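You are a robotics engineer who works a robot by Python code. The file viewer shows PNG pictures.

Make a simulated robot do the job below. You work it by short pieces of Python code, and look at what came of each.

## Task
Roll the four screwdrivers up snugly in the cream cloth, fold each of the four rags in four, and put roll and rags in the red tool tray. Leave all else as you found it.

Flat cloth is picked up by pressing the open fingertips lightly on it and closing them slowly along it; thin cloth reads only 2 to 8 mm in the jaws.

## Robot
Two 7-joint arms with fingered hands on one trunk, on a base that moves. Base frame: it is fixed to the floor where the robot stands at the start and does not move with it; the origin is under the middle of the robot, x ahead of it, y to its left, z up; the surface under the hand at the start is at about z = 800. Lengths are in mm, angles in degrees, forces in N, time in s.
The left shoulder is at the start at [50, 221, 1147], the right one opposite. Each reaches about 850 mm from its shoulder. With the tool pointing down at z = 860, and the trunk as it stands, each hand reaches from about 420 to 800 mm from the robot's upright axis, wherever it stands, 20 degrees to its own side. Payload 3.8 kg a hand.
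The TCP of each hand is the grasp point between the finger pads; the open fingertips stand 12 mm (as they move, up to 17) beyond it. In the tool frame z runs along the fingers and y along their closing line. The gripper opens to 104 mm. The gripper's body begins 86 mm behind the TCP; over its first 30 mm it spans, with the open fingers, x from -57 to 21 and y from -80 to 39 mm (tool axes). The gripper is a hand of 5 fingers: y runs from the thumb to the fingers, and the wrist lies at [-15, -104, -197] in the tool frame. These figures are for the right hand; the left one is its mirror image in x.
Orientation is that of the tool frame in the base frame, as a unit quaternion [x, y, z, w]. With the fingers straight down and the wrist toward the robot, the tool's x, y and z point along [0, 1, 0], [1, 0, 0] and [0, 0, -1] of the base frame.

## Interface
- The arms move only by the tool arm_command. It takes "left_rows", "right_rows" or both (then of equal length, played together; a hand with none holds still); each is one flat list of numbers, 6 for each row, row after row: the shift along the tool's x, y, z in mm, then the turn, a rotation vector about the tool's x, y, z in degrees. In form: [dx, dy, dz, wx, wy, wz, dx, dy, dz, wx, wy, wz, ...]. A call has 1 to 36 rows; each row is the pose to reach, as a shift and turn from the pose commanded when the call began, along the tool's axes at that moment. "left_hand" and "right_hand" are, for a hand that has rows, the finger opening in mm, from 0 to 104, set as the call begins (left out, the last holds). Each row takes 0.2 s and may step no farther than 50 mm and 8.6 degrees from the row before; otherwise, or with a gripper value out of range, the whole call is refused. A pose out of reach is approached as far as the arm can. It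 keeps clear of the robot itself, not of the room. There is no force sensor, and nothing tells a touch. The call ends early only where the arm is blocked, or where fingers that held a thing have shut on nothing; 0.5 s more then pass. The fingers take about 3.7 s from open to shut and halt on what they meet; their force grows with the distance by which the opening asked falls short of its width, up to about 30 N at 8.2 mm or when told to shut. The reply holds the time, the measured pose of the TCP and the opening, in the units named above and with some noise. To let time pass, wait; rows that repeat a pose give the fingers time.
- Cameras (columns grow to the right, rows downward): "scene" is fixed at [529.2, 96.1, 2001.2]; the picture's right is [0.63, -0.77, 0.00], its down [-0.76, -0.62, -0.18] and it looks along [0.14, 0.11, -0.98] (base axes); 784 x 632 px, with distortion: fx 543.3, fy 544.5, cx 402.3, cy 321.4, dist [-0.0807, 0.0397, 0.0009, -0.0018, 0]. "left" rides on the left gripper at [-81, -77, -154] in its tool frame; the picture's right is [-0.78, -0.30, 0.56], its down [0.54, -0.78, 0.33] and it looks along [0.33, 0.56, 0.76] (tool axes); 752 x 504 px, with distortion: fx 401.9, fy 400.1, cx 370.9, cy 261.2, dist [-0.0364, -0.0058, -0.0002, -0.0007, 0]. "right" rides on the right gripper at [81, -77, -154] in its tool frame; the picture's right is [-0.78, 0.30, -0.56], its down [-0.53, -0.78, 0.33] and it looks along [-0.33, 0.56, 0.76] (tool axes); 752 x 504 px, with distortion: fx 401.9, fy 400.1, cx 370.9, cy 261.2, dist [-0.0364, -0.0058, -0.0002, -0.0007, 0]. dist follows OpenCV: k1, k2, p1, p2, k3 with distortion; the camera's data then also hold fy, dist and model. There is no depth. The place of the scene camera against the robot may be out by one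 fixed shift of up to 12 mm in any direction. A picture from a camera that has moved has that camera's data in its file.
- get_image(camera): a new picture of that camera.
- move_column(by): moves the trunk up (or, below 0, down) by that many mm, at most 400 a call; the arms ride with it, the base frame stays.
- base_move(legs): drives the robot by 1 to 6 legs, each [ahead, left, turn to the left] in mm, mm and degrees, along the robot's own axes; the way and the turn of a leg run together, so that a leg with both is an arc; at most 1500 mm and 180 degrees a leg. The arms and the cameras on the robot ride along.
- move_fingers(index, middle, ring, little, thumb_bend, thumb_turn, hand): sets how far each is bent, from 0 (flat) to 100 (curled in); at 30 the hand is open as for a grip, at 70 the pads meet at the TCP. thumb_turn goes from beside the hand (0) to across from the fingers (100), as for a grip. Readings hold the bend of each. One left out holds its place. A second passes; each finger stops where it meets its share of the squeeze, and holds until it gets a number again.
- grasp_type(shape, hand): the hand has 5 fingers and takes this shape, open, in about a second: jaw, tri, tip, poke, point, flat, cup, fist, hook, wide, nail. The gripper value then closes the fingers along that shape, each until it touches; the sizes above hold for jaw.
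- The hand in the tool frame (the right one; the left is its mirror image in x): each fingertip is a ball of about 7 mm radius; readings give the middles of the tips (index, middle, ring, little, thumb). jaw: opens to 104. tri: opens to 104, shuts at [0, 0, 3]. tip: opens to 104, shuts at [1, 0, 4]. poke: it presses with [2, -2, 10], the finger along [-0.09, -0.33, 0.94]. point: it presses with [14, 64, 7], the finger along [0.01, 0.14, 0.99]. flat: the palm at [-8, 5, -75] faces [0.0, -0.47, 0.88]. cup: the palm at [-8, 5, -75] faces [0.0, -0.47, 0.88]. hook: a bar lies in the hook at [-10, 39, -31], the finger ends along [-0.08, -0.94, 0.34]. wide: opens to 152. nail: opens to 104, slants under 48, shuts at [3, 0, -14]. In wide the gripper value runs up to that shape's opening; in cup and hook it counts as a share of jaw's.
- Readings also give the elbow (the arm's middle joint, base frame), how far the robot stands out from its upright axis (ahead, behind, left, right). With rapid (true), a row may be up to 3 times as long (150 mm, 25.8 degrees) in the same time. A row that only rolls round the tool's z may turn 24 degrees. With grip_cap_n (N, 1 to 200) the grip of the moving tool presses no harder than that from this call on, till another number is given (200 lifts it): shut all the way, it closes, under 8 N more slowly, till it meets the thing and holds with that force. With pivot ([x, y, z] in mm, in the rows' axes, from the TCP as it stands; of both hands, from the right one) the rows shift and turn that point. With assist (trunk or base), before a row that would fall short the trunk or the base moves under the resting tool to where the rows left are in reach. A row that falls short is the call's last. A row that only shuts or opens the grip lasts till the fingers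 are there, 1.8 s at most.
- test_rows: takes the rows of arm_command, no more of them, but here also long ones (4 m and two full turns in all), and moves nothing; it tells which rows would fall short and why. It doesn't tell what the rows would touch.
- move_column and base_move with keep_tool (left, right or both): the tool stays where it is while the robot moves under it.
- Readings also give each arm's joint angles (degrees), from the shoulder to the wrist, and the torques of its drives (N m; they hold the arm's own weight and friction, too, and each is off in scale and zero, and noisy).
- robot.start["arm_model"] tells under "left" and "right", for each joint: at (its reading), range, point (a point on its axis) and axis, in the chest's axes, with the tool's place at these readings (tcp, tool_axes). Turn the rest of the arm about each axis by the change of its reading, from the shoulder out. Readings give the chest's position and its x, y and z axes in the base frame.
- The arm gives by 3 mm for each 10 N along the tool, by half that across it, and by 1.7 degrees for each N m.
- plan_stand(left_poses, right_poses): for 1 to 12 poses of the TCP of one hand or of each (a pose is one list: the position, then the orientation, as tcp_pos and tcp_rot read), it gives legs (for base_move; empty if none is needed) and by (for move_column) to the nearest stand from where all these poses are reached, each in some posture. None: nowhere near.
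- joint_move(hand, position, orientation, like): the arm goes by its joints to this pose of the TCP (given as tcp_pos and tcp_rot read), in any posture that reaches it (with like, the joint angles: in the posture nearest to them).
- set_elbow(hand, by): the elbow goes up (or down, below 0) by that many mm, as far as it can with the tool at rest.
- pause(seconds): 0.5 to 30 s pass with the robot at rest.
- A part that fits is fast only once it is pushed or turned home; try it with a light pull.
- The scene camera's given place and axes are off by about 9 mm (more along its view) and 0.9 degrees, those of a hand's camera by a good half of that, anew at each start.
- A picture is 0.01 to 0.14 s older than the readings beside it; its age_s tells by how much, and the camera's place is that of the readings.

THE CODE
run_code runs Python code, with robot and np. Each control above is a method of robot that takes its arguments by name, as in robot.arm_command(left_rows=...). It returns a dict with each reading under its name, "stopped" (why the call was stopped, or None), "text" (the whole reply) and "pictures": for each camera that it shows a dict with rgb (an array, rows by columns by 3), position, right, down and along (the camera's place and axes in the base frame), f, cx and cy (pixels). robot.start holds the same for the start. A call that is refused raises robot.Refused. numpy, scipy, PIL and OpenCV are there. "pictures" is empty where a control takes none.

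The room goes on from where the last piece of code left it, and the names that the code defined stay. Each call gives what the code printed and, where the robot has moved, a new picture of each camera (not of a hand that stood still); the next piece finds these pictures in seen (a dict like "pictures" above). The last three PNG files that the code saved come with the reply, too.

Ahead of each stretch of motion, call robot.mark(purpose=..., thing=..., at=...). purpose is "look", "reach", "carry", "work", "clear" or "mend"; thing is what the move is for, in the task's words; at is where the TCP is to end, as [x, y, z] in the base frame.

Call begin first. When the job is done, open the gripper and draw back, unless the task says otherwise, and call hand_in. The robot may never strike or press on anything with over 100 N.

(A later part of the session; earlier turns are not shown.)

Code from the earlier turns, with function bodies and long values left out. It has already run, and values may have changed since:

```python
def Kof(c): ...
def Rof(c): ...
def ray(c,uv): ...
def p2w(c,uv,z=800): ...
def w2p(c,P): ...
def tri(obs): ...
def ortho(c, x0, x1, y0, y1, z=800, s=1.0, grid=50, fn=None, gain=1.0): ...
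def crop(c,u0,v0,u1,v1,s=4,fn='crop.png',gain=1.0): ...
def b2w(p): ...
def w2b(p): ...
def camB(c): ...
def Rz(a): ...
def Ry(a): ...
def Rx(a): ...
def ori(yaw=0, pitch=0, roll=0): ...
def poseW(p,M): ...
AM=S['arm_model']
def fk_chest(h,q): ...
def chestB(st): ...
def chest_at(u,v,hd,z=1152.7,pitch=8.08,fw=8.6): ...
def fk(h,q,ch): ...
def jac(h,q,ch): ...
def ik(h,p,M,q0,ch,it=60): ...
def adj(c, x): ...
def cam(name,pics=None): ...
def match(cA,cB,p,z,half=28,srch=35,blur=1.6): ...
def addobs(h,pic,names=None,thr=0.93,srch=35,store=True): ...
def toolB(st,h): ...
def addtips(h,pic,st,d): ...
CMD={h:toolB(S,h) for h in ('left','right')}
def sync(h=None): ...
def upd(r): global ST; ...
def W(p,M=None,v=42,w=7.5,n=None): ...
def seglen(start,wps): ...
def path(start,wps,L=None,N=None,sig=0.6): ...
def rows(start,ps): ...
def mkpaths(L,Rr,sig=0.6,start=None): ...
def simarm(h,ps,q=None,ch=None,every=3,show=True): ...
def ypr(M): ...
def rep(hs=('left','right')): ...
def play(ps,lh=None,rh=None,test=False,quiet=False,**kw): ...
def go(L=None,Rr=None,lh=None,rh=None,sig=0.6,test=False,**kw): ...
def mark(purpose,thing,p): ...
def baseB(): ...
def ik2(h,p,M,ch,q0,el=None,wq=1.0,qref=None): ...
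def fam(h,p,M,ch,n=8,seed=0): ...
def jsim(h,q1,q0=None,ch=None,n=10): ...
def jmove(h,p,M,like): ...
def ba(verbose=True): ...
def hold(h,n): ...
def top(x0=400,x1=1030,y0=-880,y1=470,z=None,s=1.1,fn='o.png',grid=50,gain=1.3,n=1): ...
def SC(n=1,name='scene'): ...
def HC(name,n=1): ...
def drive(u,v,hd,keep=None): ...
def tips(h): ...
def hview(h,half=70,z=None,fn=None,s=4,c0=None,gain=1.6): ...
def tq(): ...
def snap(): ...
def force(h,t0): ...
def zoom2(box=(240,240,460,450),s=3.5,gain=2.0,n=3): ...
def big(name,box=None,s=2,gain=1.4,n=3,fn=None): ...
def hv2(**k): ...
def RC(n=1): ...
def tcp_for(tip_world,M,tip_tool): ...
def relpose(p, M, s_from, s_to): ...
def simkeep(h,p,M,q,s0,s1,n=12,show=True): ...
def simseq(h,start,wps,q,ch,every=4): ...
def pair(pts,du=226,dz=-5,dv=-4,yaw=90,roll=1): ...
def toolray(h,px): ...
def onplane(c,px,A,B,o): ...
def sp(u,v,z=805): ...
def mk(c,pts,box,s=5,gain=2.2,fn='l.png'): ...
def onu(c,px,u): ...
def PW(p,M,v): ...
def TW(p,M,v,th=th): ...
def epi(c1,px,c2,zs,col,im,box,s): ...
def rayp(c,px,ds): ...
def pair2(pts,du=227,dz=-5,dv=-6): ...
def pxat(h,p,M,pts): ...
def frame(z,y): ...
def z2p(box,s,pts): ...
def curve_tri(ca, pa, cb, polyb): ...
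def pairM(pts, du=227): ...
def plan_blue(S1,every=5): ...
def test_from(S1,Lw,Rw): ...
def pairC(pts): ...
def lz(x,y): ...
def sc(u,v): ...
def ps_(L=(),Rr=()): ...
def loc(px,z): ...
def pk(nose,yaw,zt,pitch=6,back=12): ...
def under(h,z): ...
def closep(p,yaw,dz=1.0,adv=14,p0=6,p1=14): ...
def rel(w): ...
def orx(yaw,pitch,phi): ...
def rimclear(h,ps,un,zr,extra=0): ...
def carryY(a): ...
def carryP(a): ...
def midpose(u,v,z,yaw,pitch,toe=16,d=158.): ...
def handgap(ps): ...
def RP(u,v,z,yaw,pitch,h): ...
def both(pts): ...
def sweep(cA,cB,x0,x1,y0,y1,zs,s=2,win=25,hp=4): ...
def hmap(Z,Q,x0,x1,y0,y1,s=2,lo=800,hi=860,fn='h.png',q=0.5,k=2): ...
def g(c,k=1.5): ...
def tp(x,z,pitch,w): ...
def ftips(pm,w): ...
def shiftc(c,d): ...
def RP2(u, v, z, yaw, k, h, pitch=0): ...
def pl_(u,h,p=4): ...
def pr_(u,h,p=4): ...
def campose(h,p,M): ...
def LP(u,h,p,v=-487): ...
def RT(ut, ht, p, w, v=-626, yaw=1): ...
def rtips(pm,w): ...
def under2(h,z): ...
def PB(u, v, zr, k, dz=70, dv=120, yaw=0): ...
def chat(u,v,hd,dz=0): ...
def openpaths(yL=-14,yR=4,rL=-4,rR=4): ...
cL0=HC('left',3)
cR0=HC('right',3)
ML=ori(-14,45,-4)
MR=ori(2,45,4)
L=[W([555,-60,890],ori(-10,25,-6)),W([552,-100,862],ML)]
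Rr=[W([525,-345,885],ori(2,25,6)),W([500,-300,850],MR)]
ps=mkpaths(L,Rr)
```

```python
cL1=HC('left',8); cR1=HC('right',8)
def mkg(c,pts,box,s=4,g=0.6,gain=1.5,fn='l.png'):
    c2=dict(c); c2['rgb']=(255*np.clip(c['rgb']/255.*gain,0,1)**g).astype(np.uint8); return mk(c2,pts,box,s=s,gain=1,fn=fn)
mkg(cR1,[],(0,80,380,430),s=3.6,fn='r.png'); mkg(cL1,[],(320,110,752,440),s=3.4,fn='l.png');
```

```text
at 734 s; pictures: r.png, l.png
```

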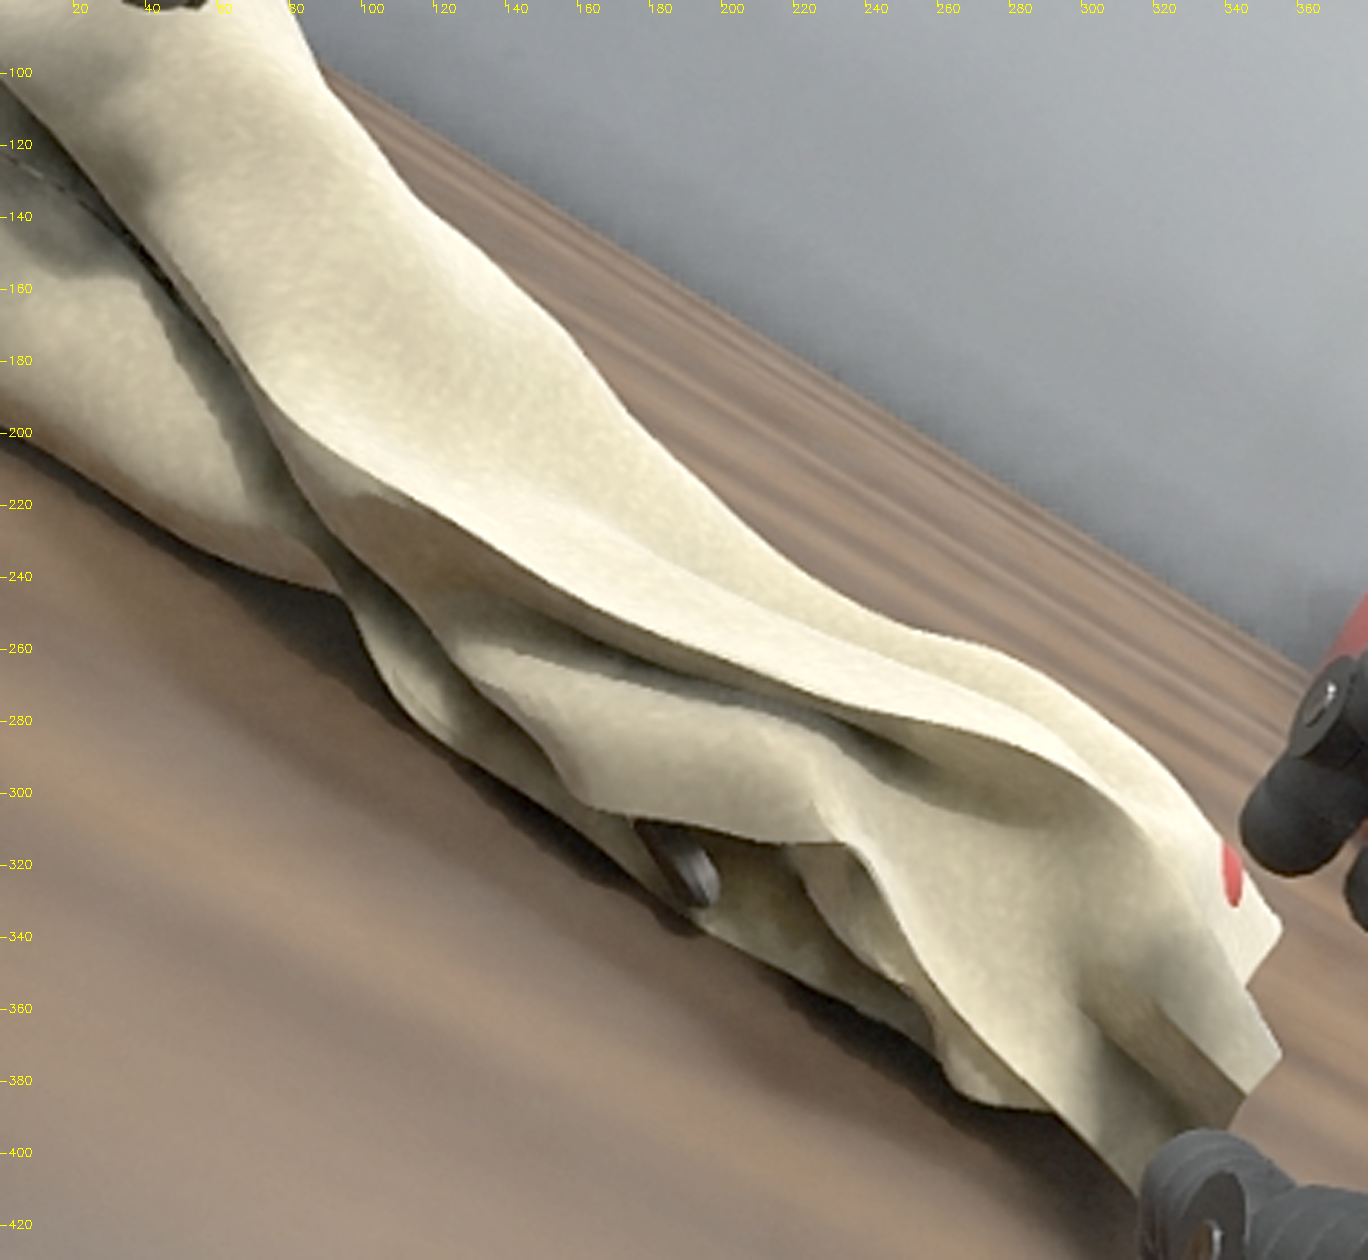

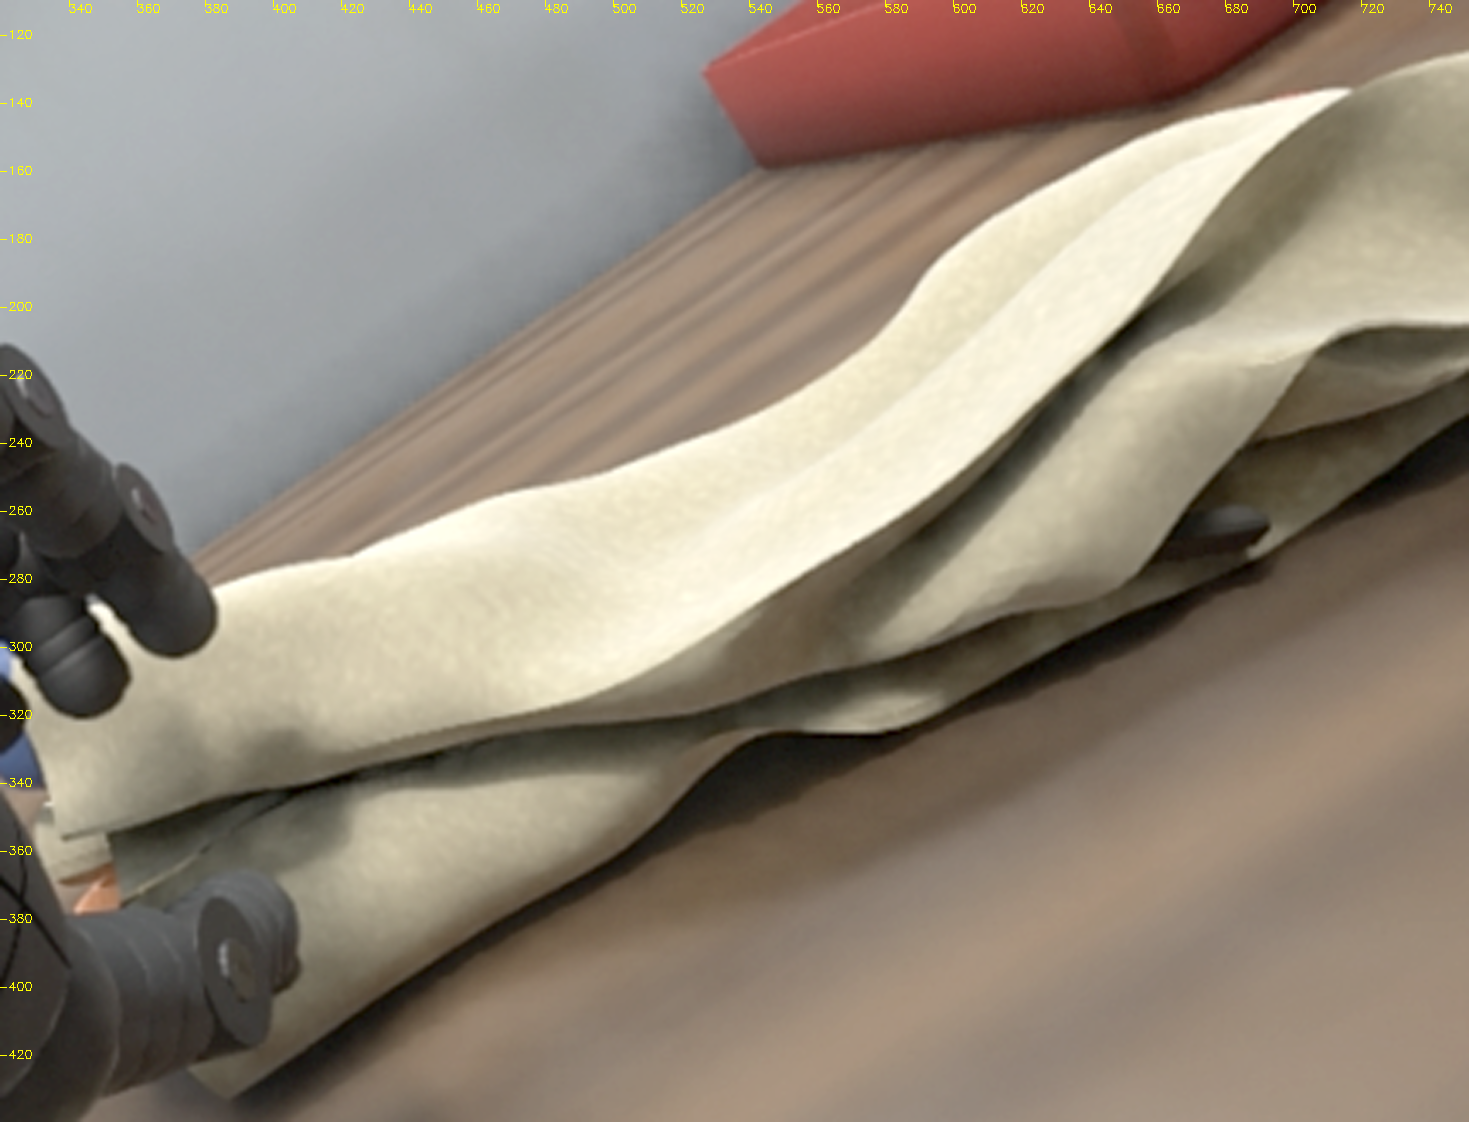

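```python
cRs=shiftc(cR1,[1,1,5])
print('tip',tri([(cL1,(692,263)),(cRs,(196,328))]))
print('shaft',tri([(cL1,(665,270)),(cRs,(178,310))]))
print('hem peak',tri([(cL1,(706,210)),(cRs,(234,314))]))
print('hem knee',tri([(cL1,(650,280)),(cRs,(162,303))]))
hl=np.array([(338,356),(360,352),(390,343),(420,333),(460,326),(520,320),(550,312),(580,305),(615,292),(650,280),(675,250),(705,211),(730,205),(752,205)],float)
hr=np.array([(0,102),(25,130),(50,160),(72,192),(90,226),(118,255),(128,267),(150,285),(162,303),(200,311),(234,314),(245,328),(262,358),(295,390),(316,413)],float)
print(curve_tri(cL1,hl[2:],cRs,hr).round())
mkg(cR0,[],(0,120,300,480),s=3.5,fn='r.png');
```

```text
tip (array([ 531.8, -232.4,  813.9]), [array([0.9, 1.2]), array([ 0.8, -1. ])])
shaft (array([ 532.3, -220.7,  817.9]), [array([1.2, 1.7]), array([ 1.2, -1.4])])
hem peak (array([ 526.4, -244.1,  833. ]), [array([1.7, 2.3]), array([ 1.5, -1.9])])
hem knee (array([ 532. , -212.9,  817.8]), [array([1.7, 2.5]), array([ 1.8, -2. ])])
[[ 558. -104.  852.]
 [ 548. -119.  851.]
 [ 552. -136.  842.]
 [ 545. -159.  831.]
 [ 727. -223.  724.]
 [ 536. -183.  826.]
 [1241. -519.  385.]
 [ 522. -207.  825.]
 [ 538. -232.  820.]
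 [ 453. -186.  876.]
 [ 451. -190.  875.]
 [ 451. -194.  872.]]
at 734 s; pictures: r.png
```

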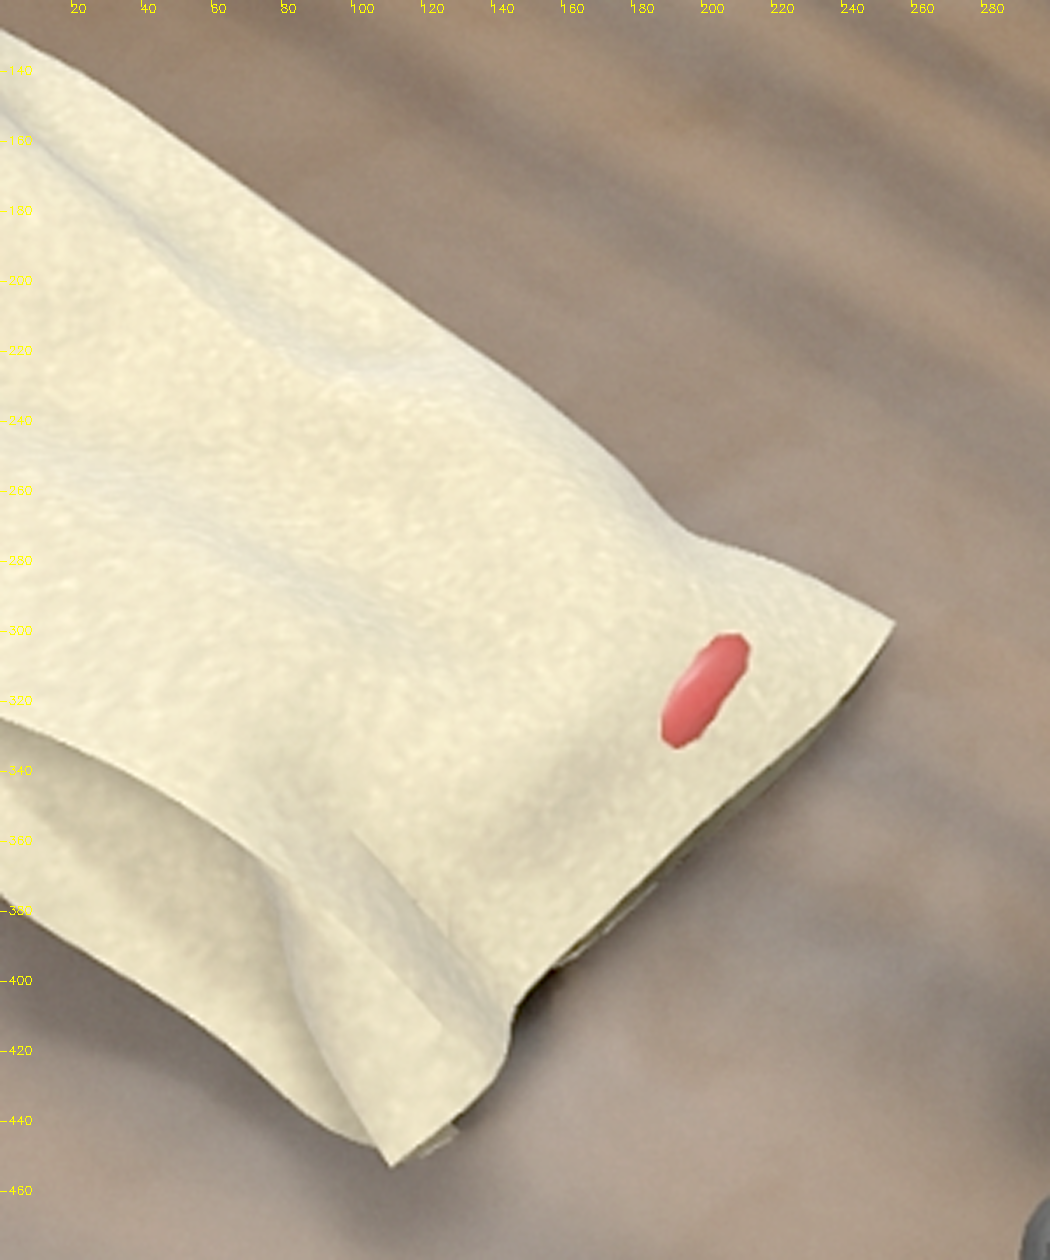

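```python
mkg(cL0,[],(440,150,752,370),s=4,fn='l.png')
h0=np.array([(504,287.5),(530,284),(555,279),(580,272),(610,268),(650,269),(700,270)],float)
print('corner',tri([(cL1,(338,356)),(cL0,(504,287.5))]))
print(curve_tri(cL1,hl[:7],cL0,h0).round())
print('ridge end',tri([(cR1,(346,384)),(cR0,(111,452))]))
print('ridge end2',tri([(cR1,(356,372)),(cR0,(143,425))]))
r1=np.array([(240,277),(280,285),(300,297),(315,315),(322,340)],float); r0=np.array([(0,325),(30,336),(60,355),(78,375),(85,405),(111,452)],float)
print(curve_tri(cR1,r1,cR0,r0).round())
```

```text
corner (array([603.9, -69.2, 846.1]), [array([ 1.1, -1.4]), array([-1.1,  1.5])])
[[ 604.  -69.  846.]
 [ 602.  -81.  841.]
 [ 596.  -99.  838.]
 [ 590. -117.  835.]
 [ 579. -137.  830.]
 [ 565. -163.  820.]
 [ 568. -173.  811.]]
ridge end (array([ 517.1, -310.1,  825.7]), [array([1.3, 1.3]), array([-1.3, -1.6])])
ridge end2 (array([ 531.9, -316.3,  827.3]), [array([0.8, 0.8]), array([-0.8, -1. ])])
[[ 543. -240.  837.]
 [ 542. -257.  845.]
 [ 541. -269.  845.]
 [ 538. -281.  842.]
 [ 531. -290.  835.]]
at 734 s; pictures: l.png
```

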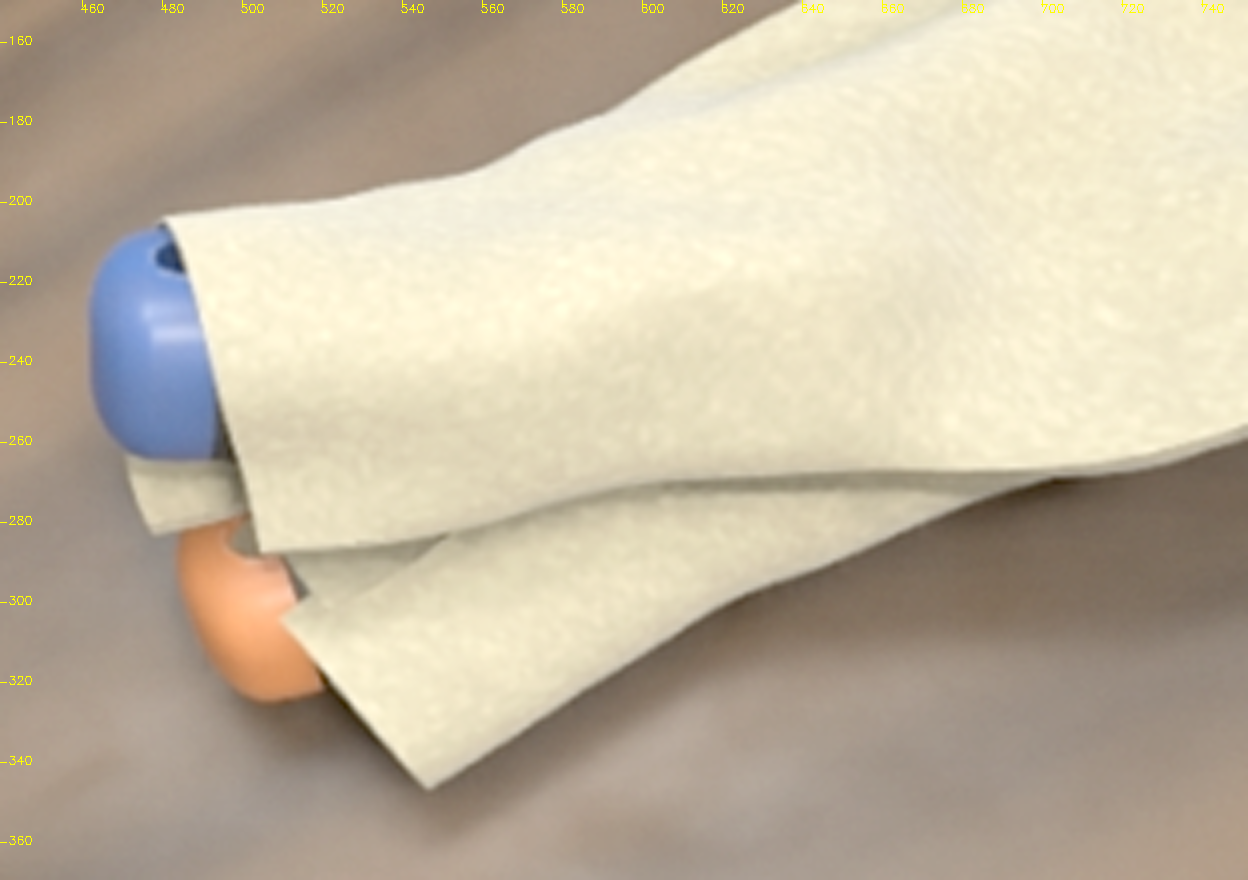

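```python
MR=ori(2,33,4)
mark('mend','cream cloth',[540,-279,836])
go(Rr=[W([522,-283,852],ori(2,37,4)),W([539,-279,836],MR,v=14)],rh=32)
t0=snap()
go(Rr=[W([540,-279,836],MR,n=3),W([540,-279,837],MR,n=4)],rh=0,grip_cap_n=20)
print(tips('right').round(),force('right',t0))
big('right',s=1.6,gain=1.5)
```

```text
right p [ 538.6 -278.2  835.7] dev [-0.4  0.8 -0.3] ypr [ 2.1 32.8  3.7] w 31.2 elb [  89. -519.  955.] q [ -4.  33. -39. 122. -36. -42.  64.]
t 735.6 base [ 117.3 -157.3] -7.0 chest [ 111.2 -156.9 1214.3] stopped None
right p [ 540.6 -278.8  837.2] dev [0.6 0.2 0.2] ypr [ 2.1 32.8  3.7] w 0.0 elb [  92. -519.  955.] q [ -4.  32. -39. 122. -36. -42.  63.]
t 738.9 base [ 117.3 -157.3] -7.0 chest [ 111.1 -156.9 1214.3] stopped None
[[ 546. -273.  836.]
 [ 546. -289.  834.]
 [ 543. -307.  835.]
 [ 538. -323.  845.]
 [ 536. -279.  829.]] [-1.7 -0.4  0.4]
at 739 s; pictures: scene, right, right.png
```

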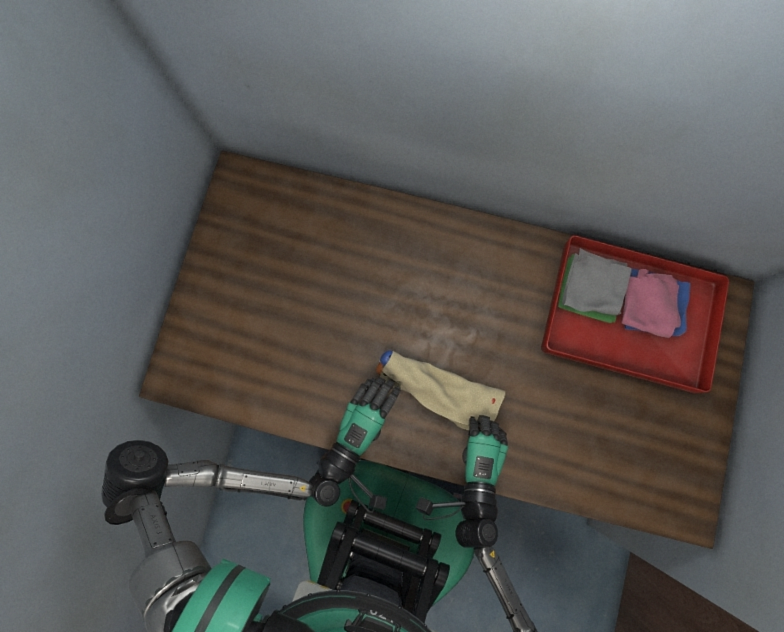

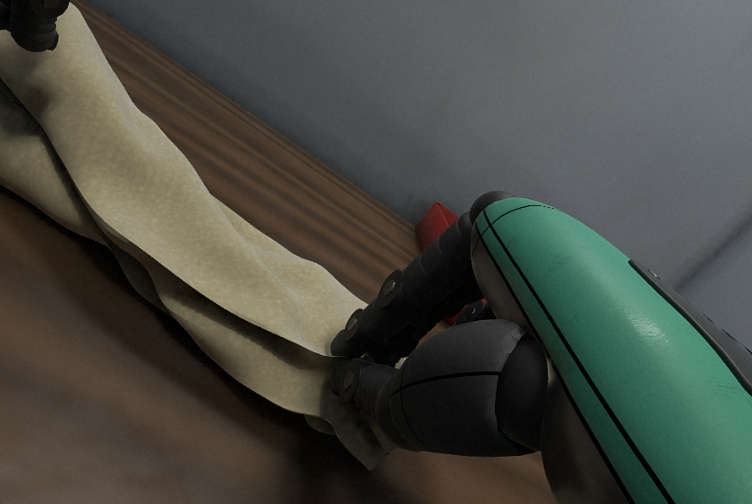

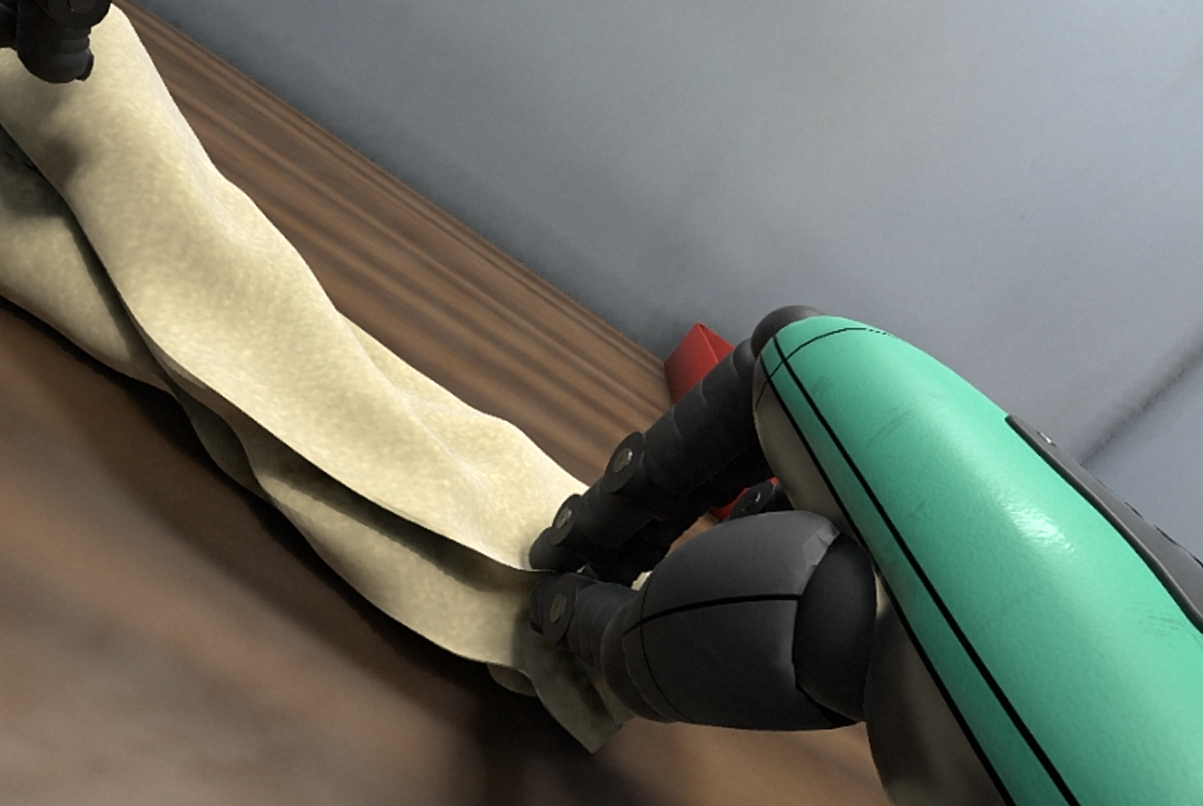

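```python
go(Rr=[W([545,-280,858],ori(2,32,4),v=20),W([560,-282,884],ori(2,28,4),v=20)])
print(force('right',t0))
cL2=HC('left',5); cR2=HC('right',5)
mkg(cL2,[],(320,60,752,440),s=3,fn='l.png'); mkg(cR2,[],(0,0,500,504),s=2.2,fn='r.png');
```

```text
right p [ 560.3 -281.4  884.8] dev [0.3 0.6 0.8] ypr [ 1.8 28.1  4.1] w 0.0 elb [ 132. -532.  959.] q [  5.  34. -39. 127. -18. -53.  53.]
t 740.1 base [ 117.3 -157.2] -7.0 chest [ 111.2 -156.9 1214.3] stopped None
[-4.3 -0.5  0.9]
at 741 s; pictures: scene, right, l.png, r.png
```

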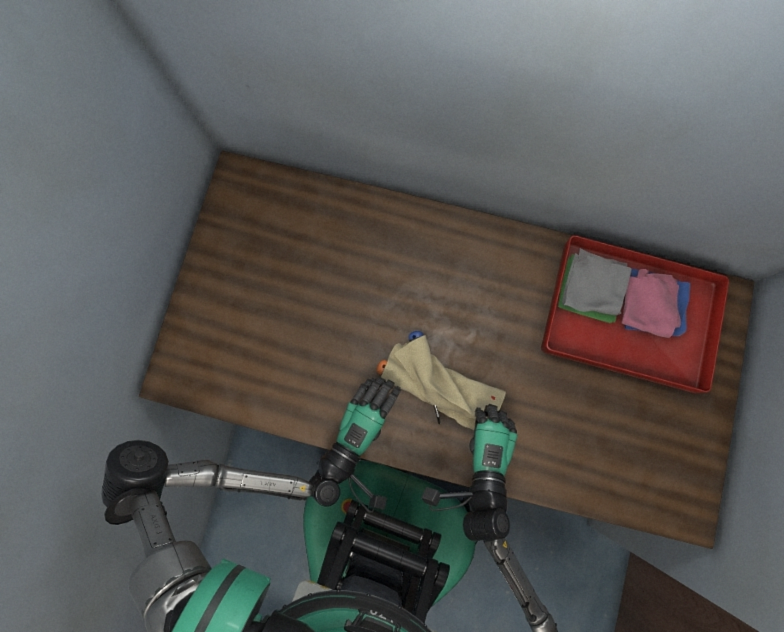

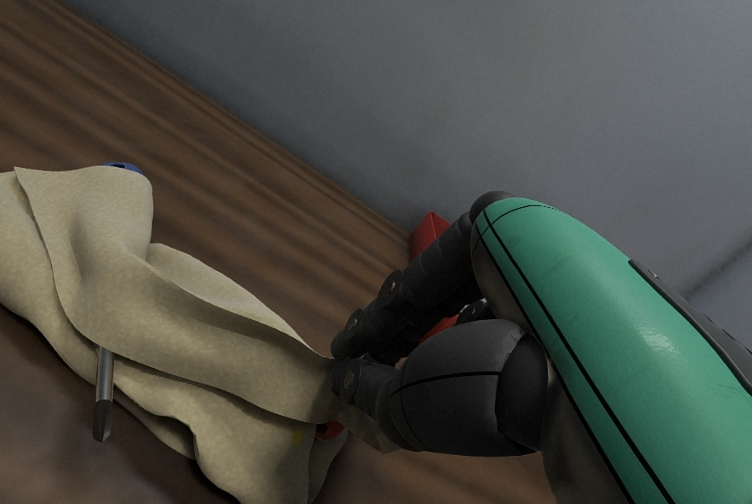

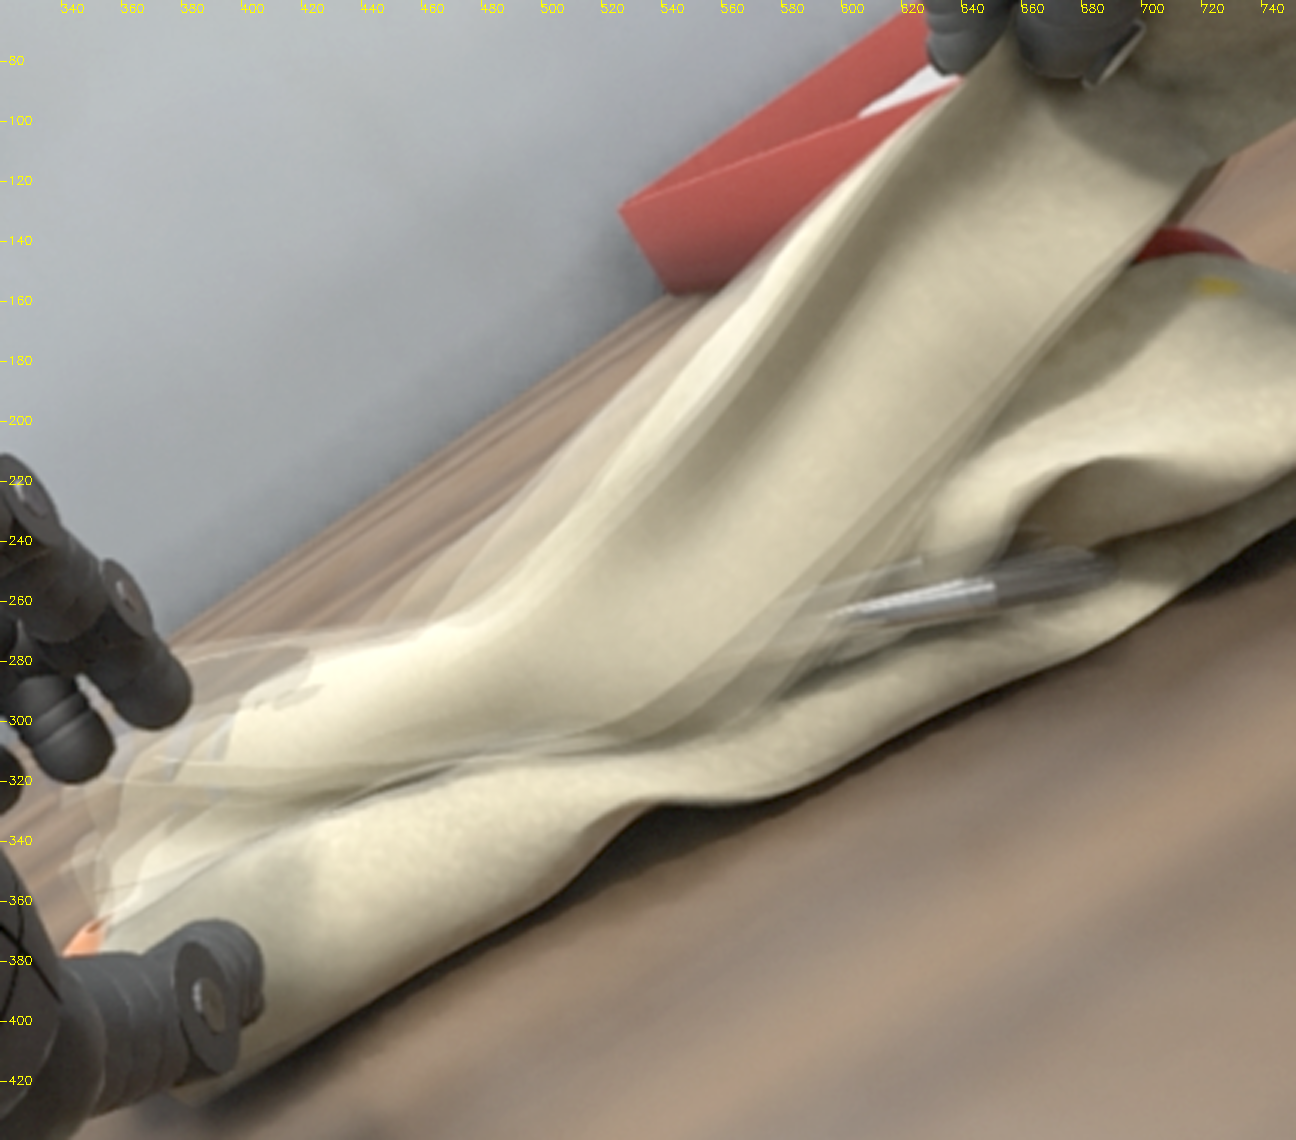

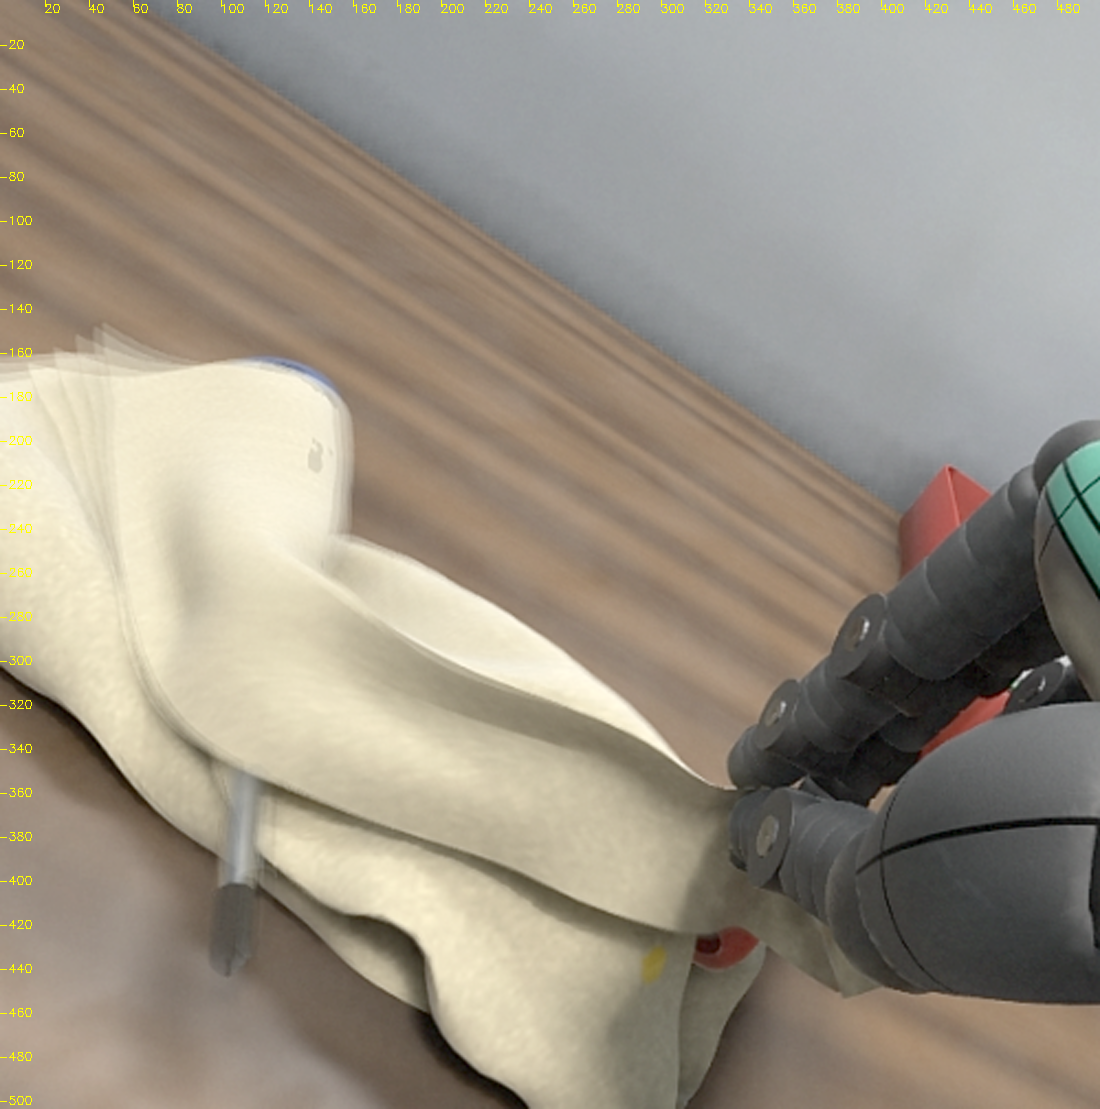

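```python
top(460,800,-400,0,z=825,s=3,fn='o.png',gain=1.3,n=4,grid=20)
cL2=HC('left',4); cR2=HC('right',4)
mkg(cL2,[],(320,60,752,440),s=2.6,gain=1.2,fn='l.png'); mkg(cR2,[],(0,100,420,504),s=2.4,gain=1.2,fn='r.png');
```

```text
at 741 s; pictures: o.png, l.png, r.png
```

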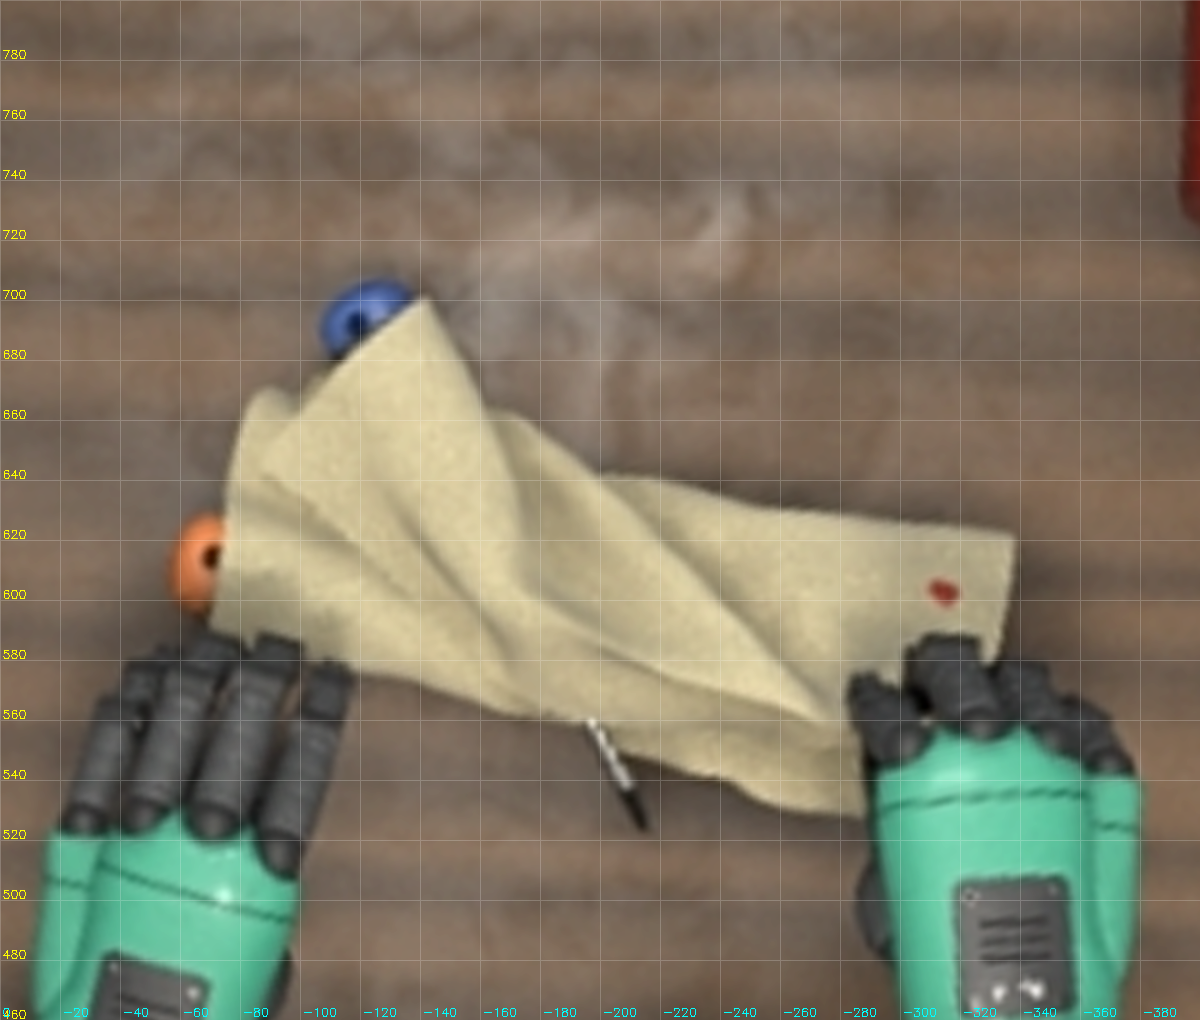

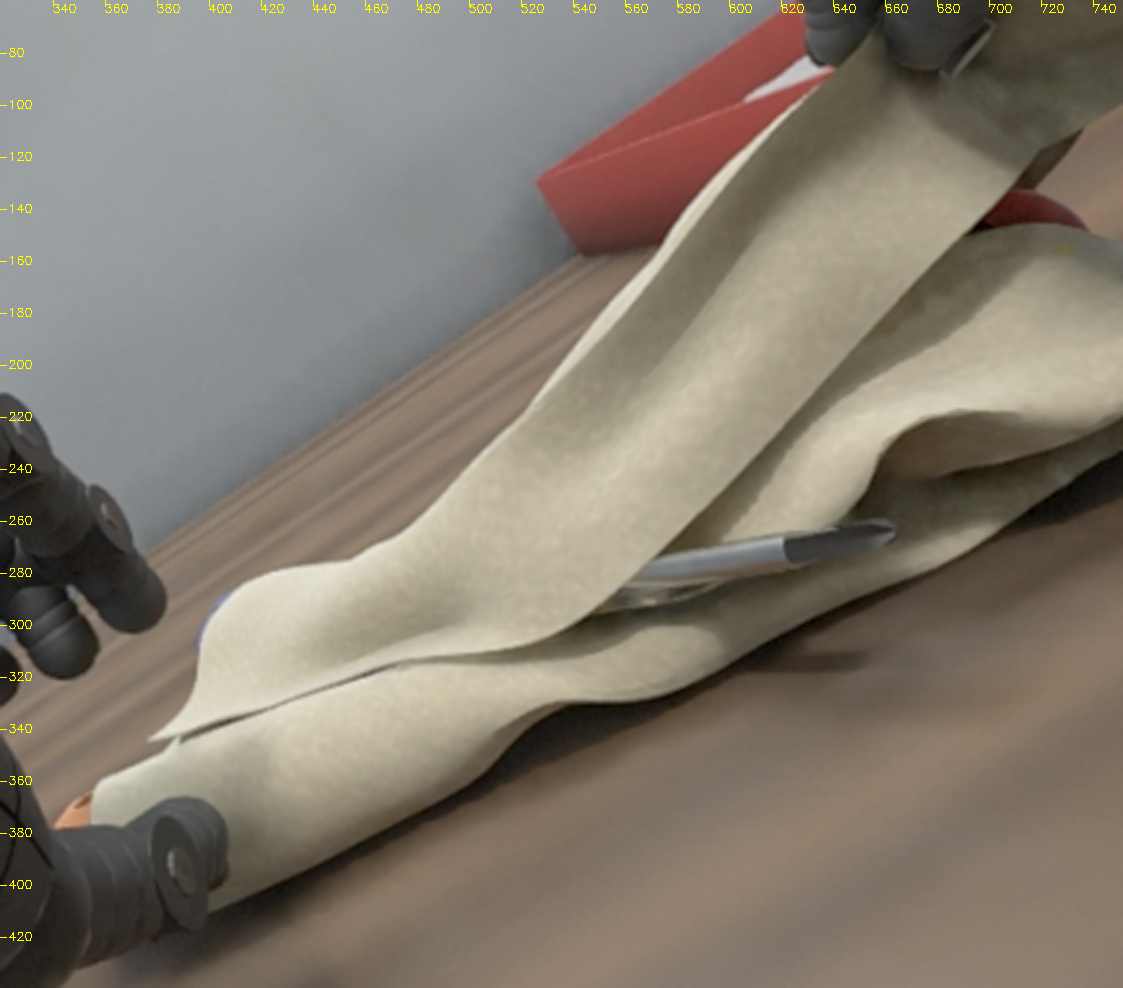

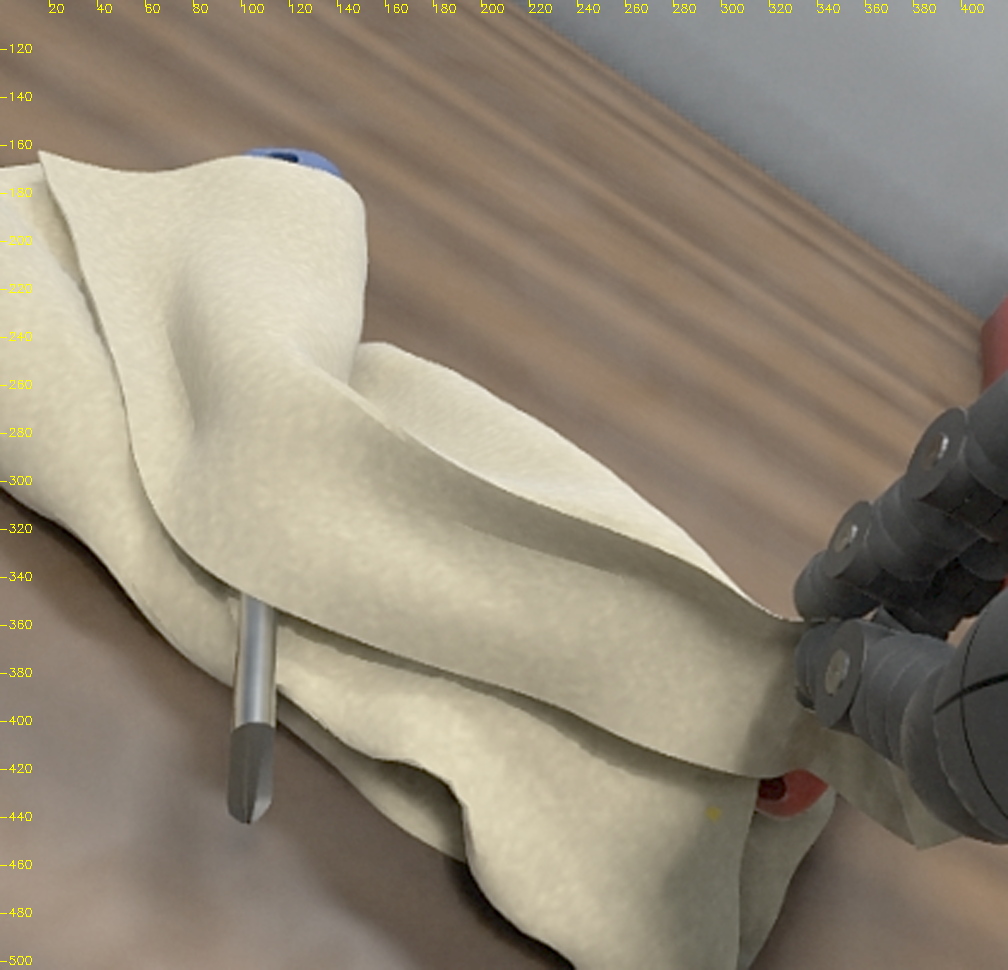

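```python
t0=snap()
go(Rr=[W([590,-284,903],ori(2,24,4),v=25),W([640,-288,905],ori(0,18,4),v=25)])
print(force('right',t0))
robot.get_image(camera='scene');
top(460,800,-400,0,z=825,s=3,fn='o.png',gain=1.3,n=4,grid=20)
cL2=HC('left',4); cR2=HC('right',4)
mkg(cL2,[],(320,60,752,440),s=2.4,gain=1.2,fn='l.png'); mkg(cR2,[],(0,100,420,504),s=2.2,gain=1.2,fn='r.png');
```

```text
right p [ 640.5 -287.7  905.7] dev [0.5 0.3 0.7] ypr [ 0.1 17.8  4.1] w 0.0 elb [ 228. -508.  969.] q [ 26.  26. -39. 113.   4. -65.  42.]
t 742.2 base [ 117.3 -157.3] -7.0 chest [ 110.7 -156.7 1215.3] stopped None
[-1.5 -0.7  0.1]
at 742 s; pictures: scene, right, o.png, l.png, r.png
```

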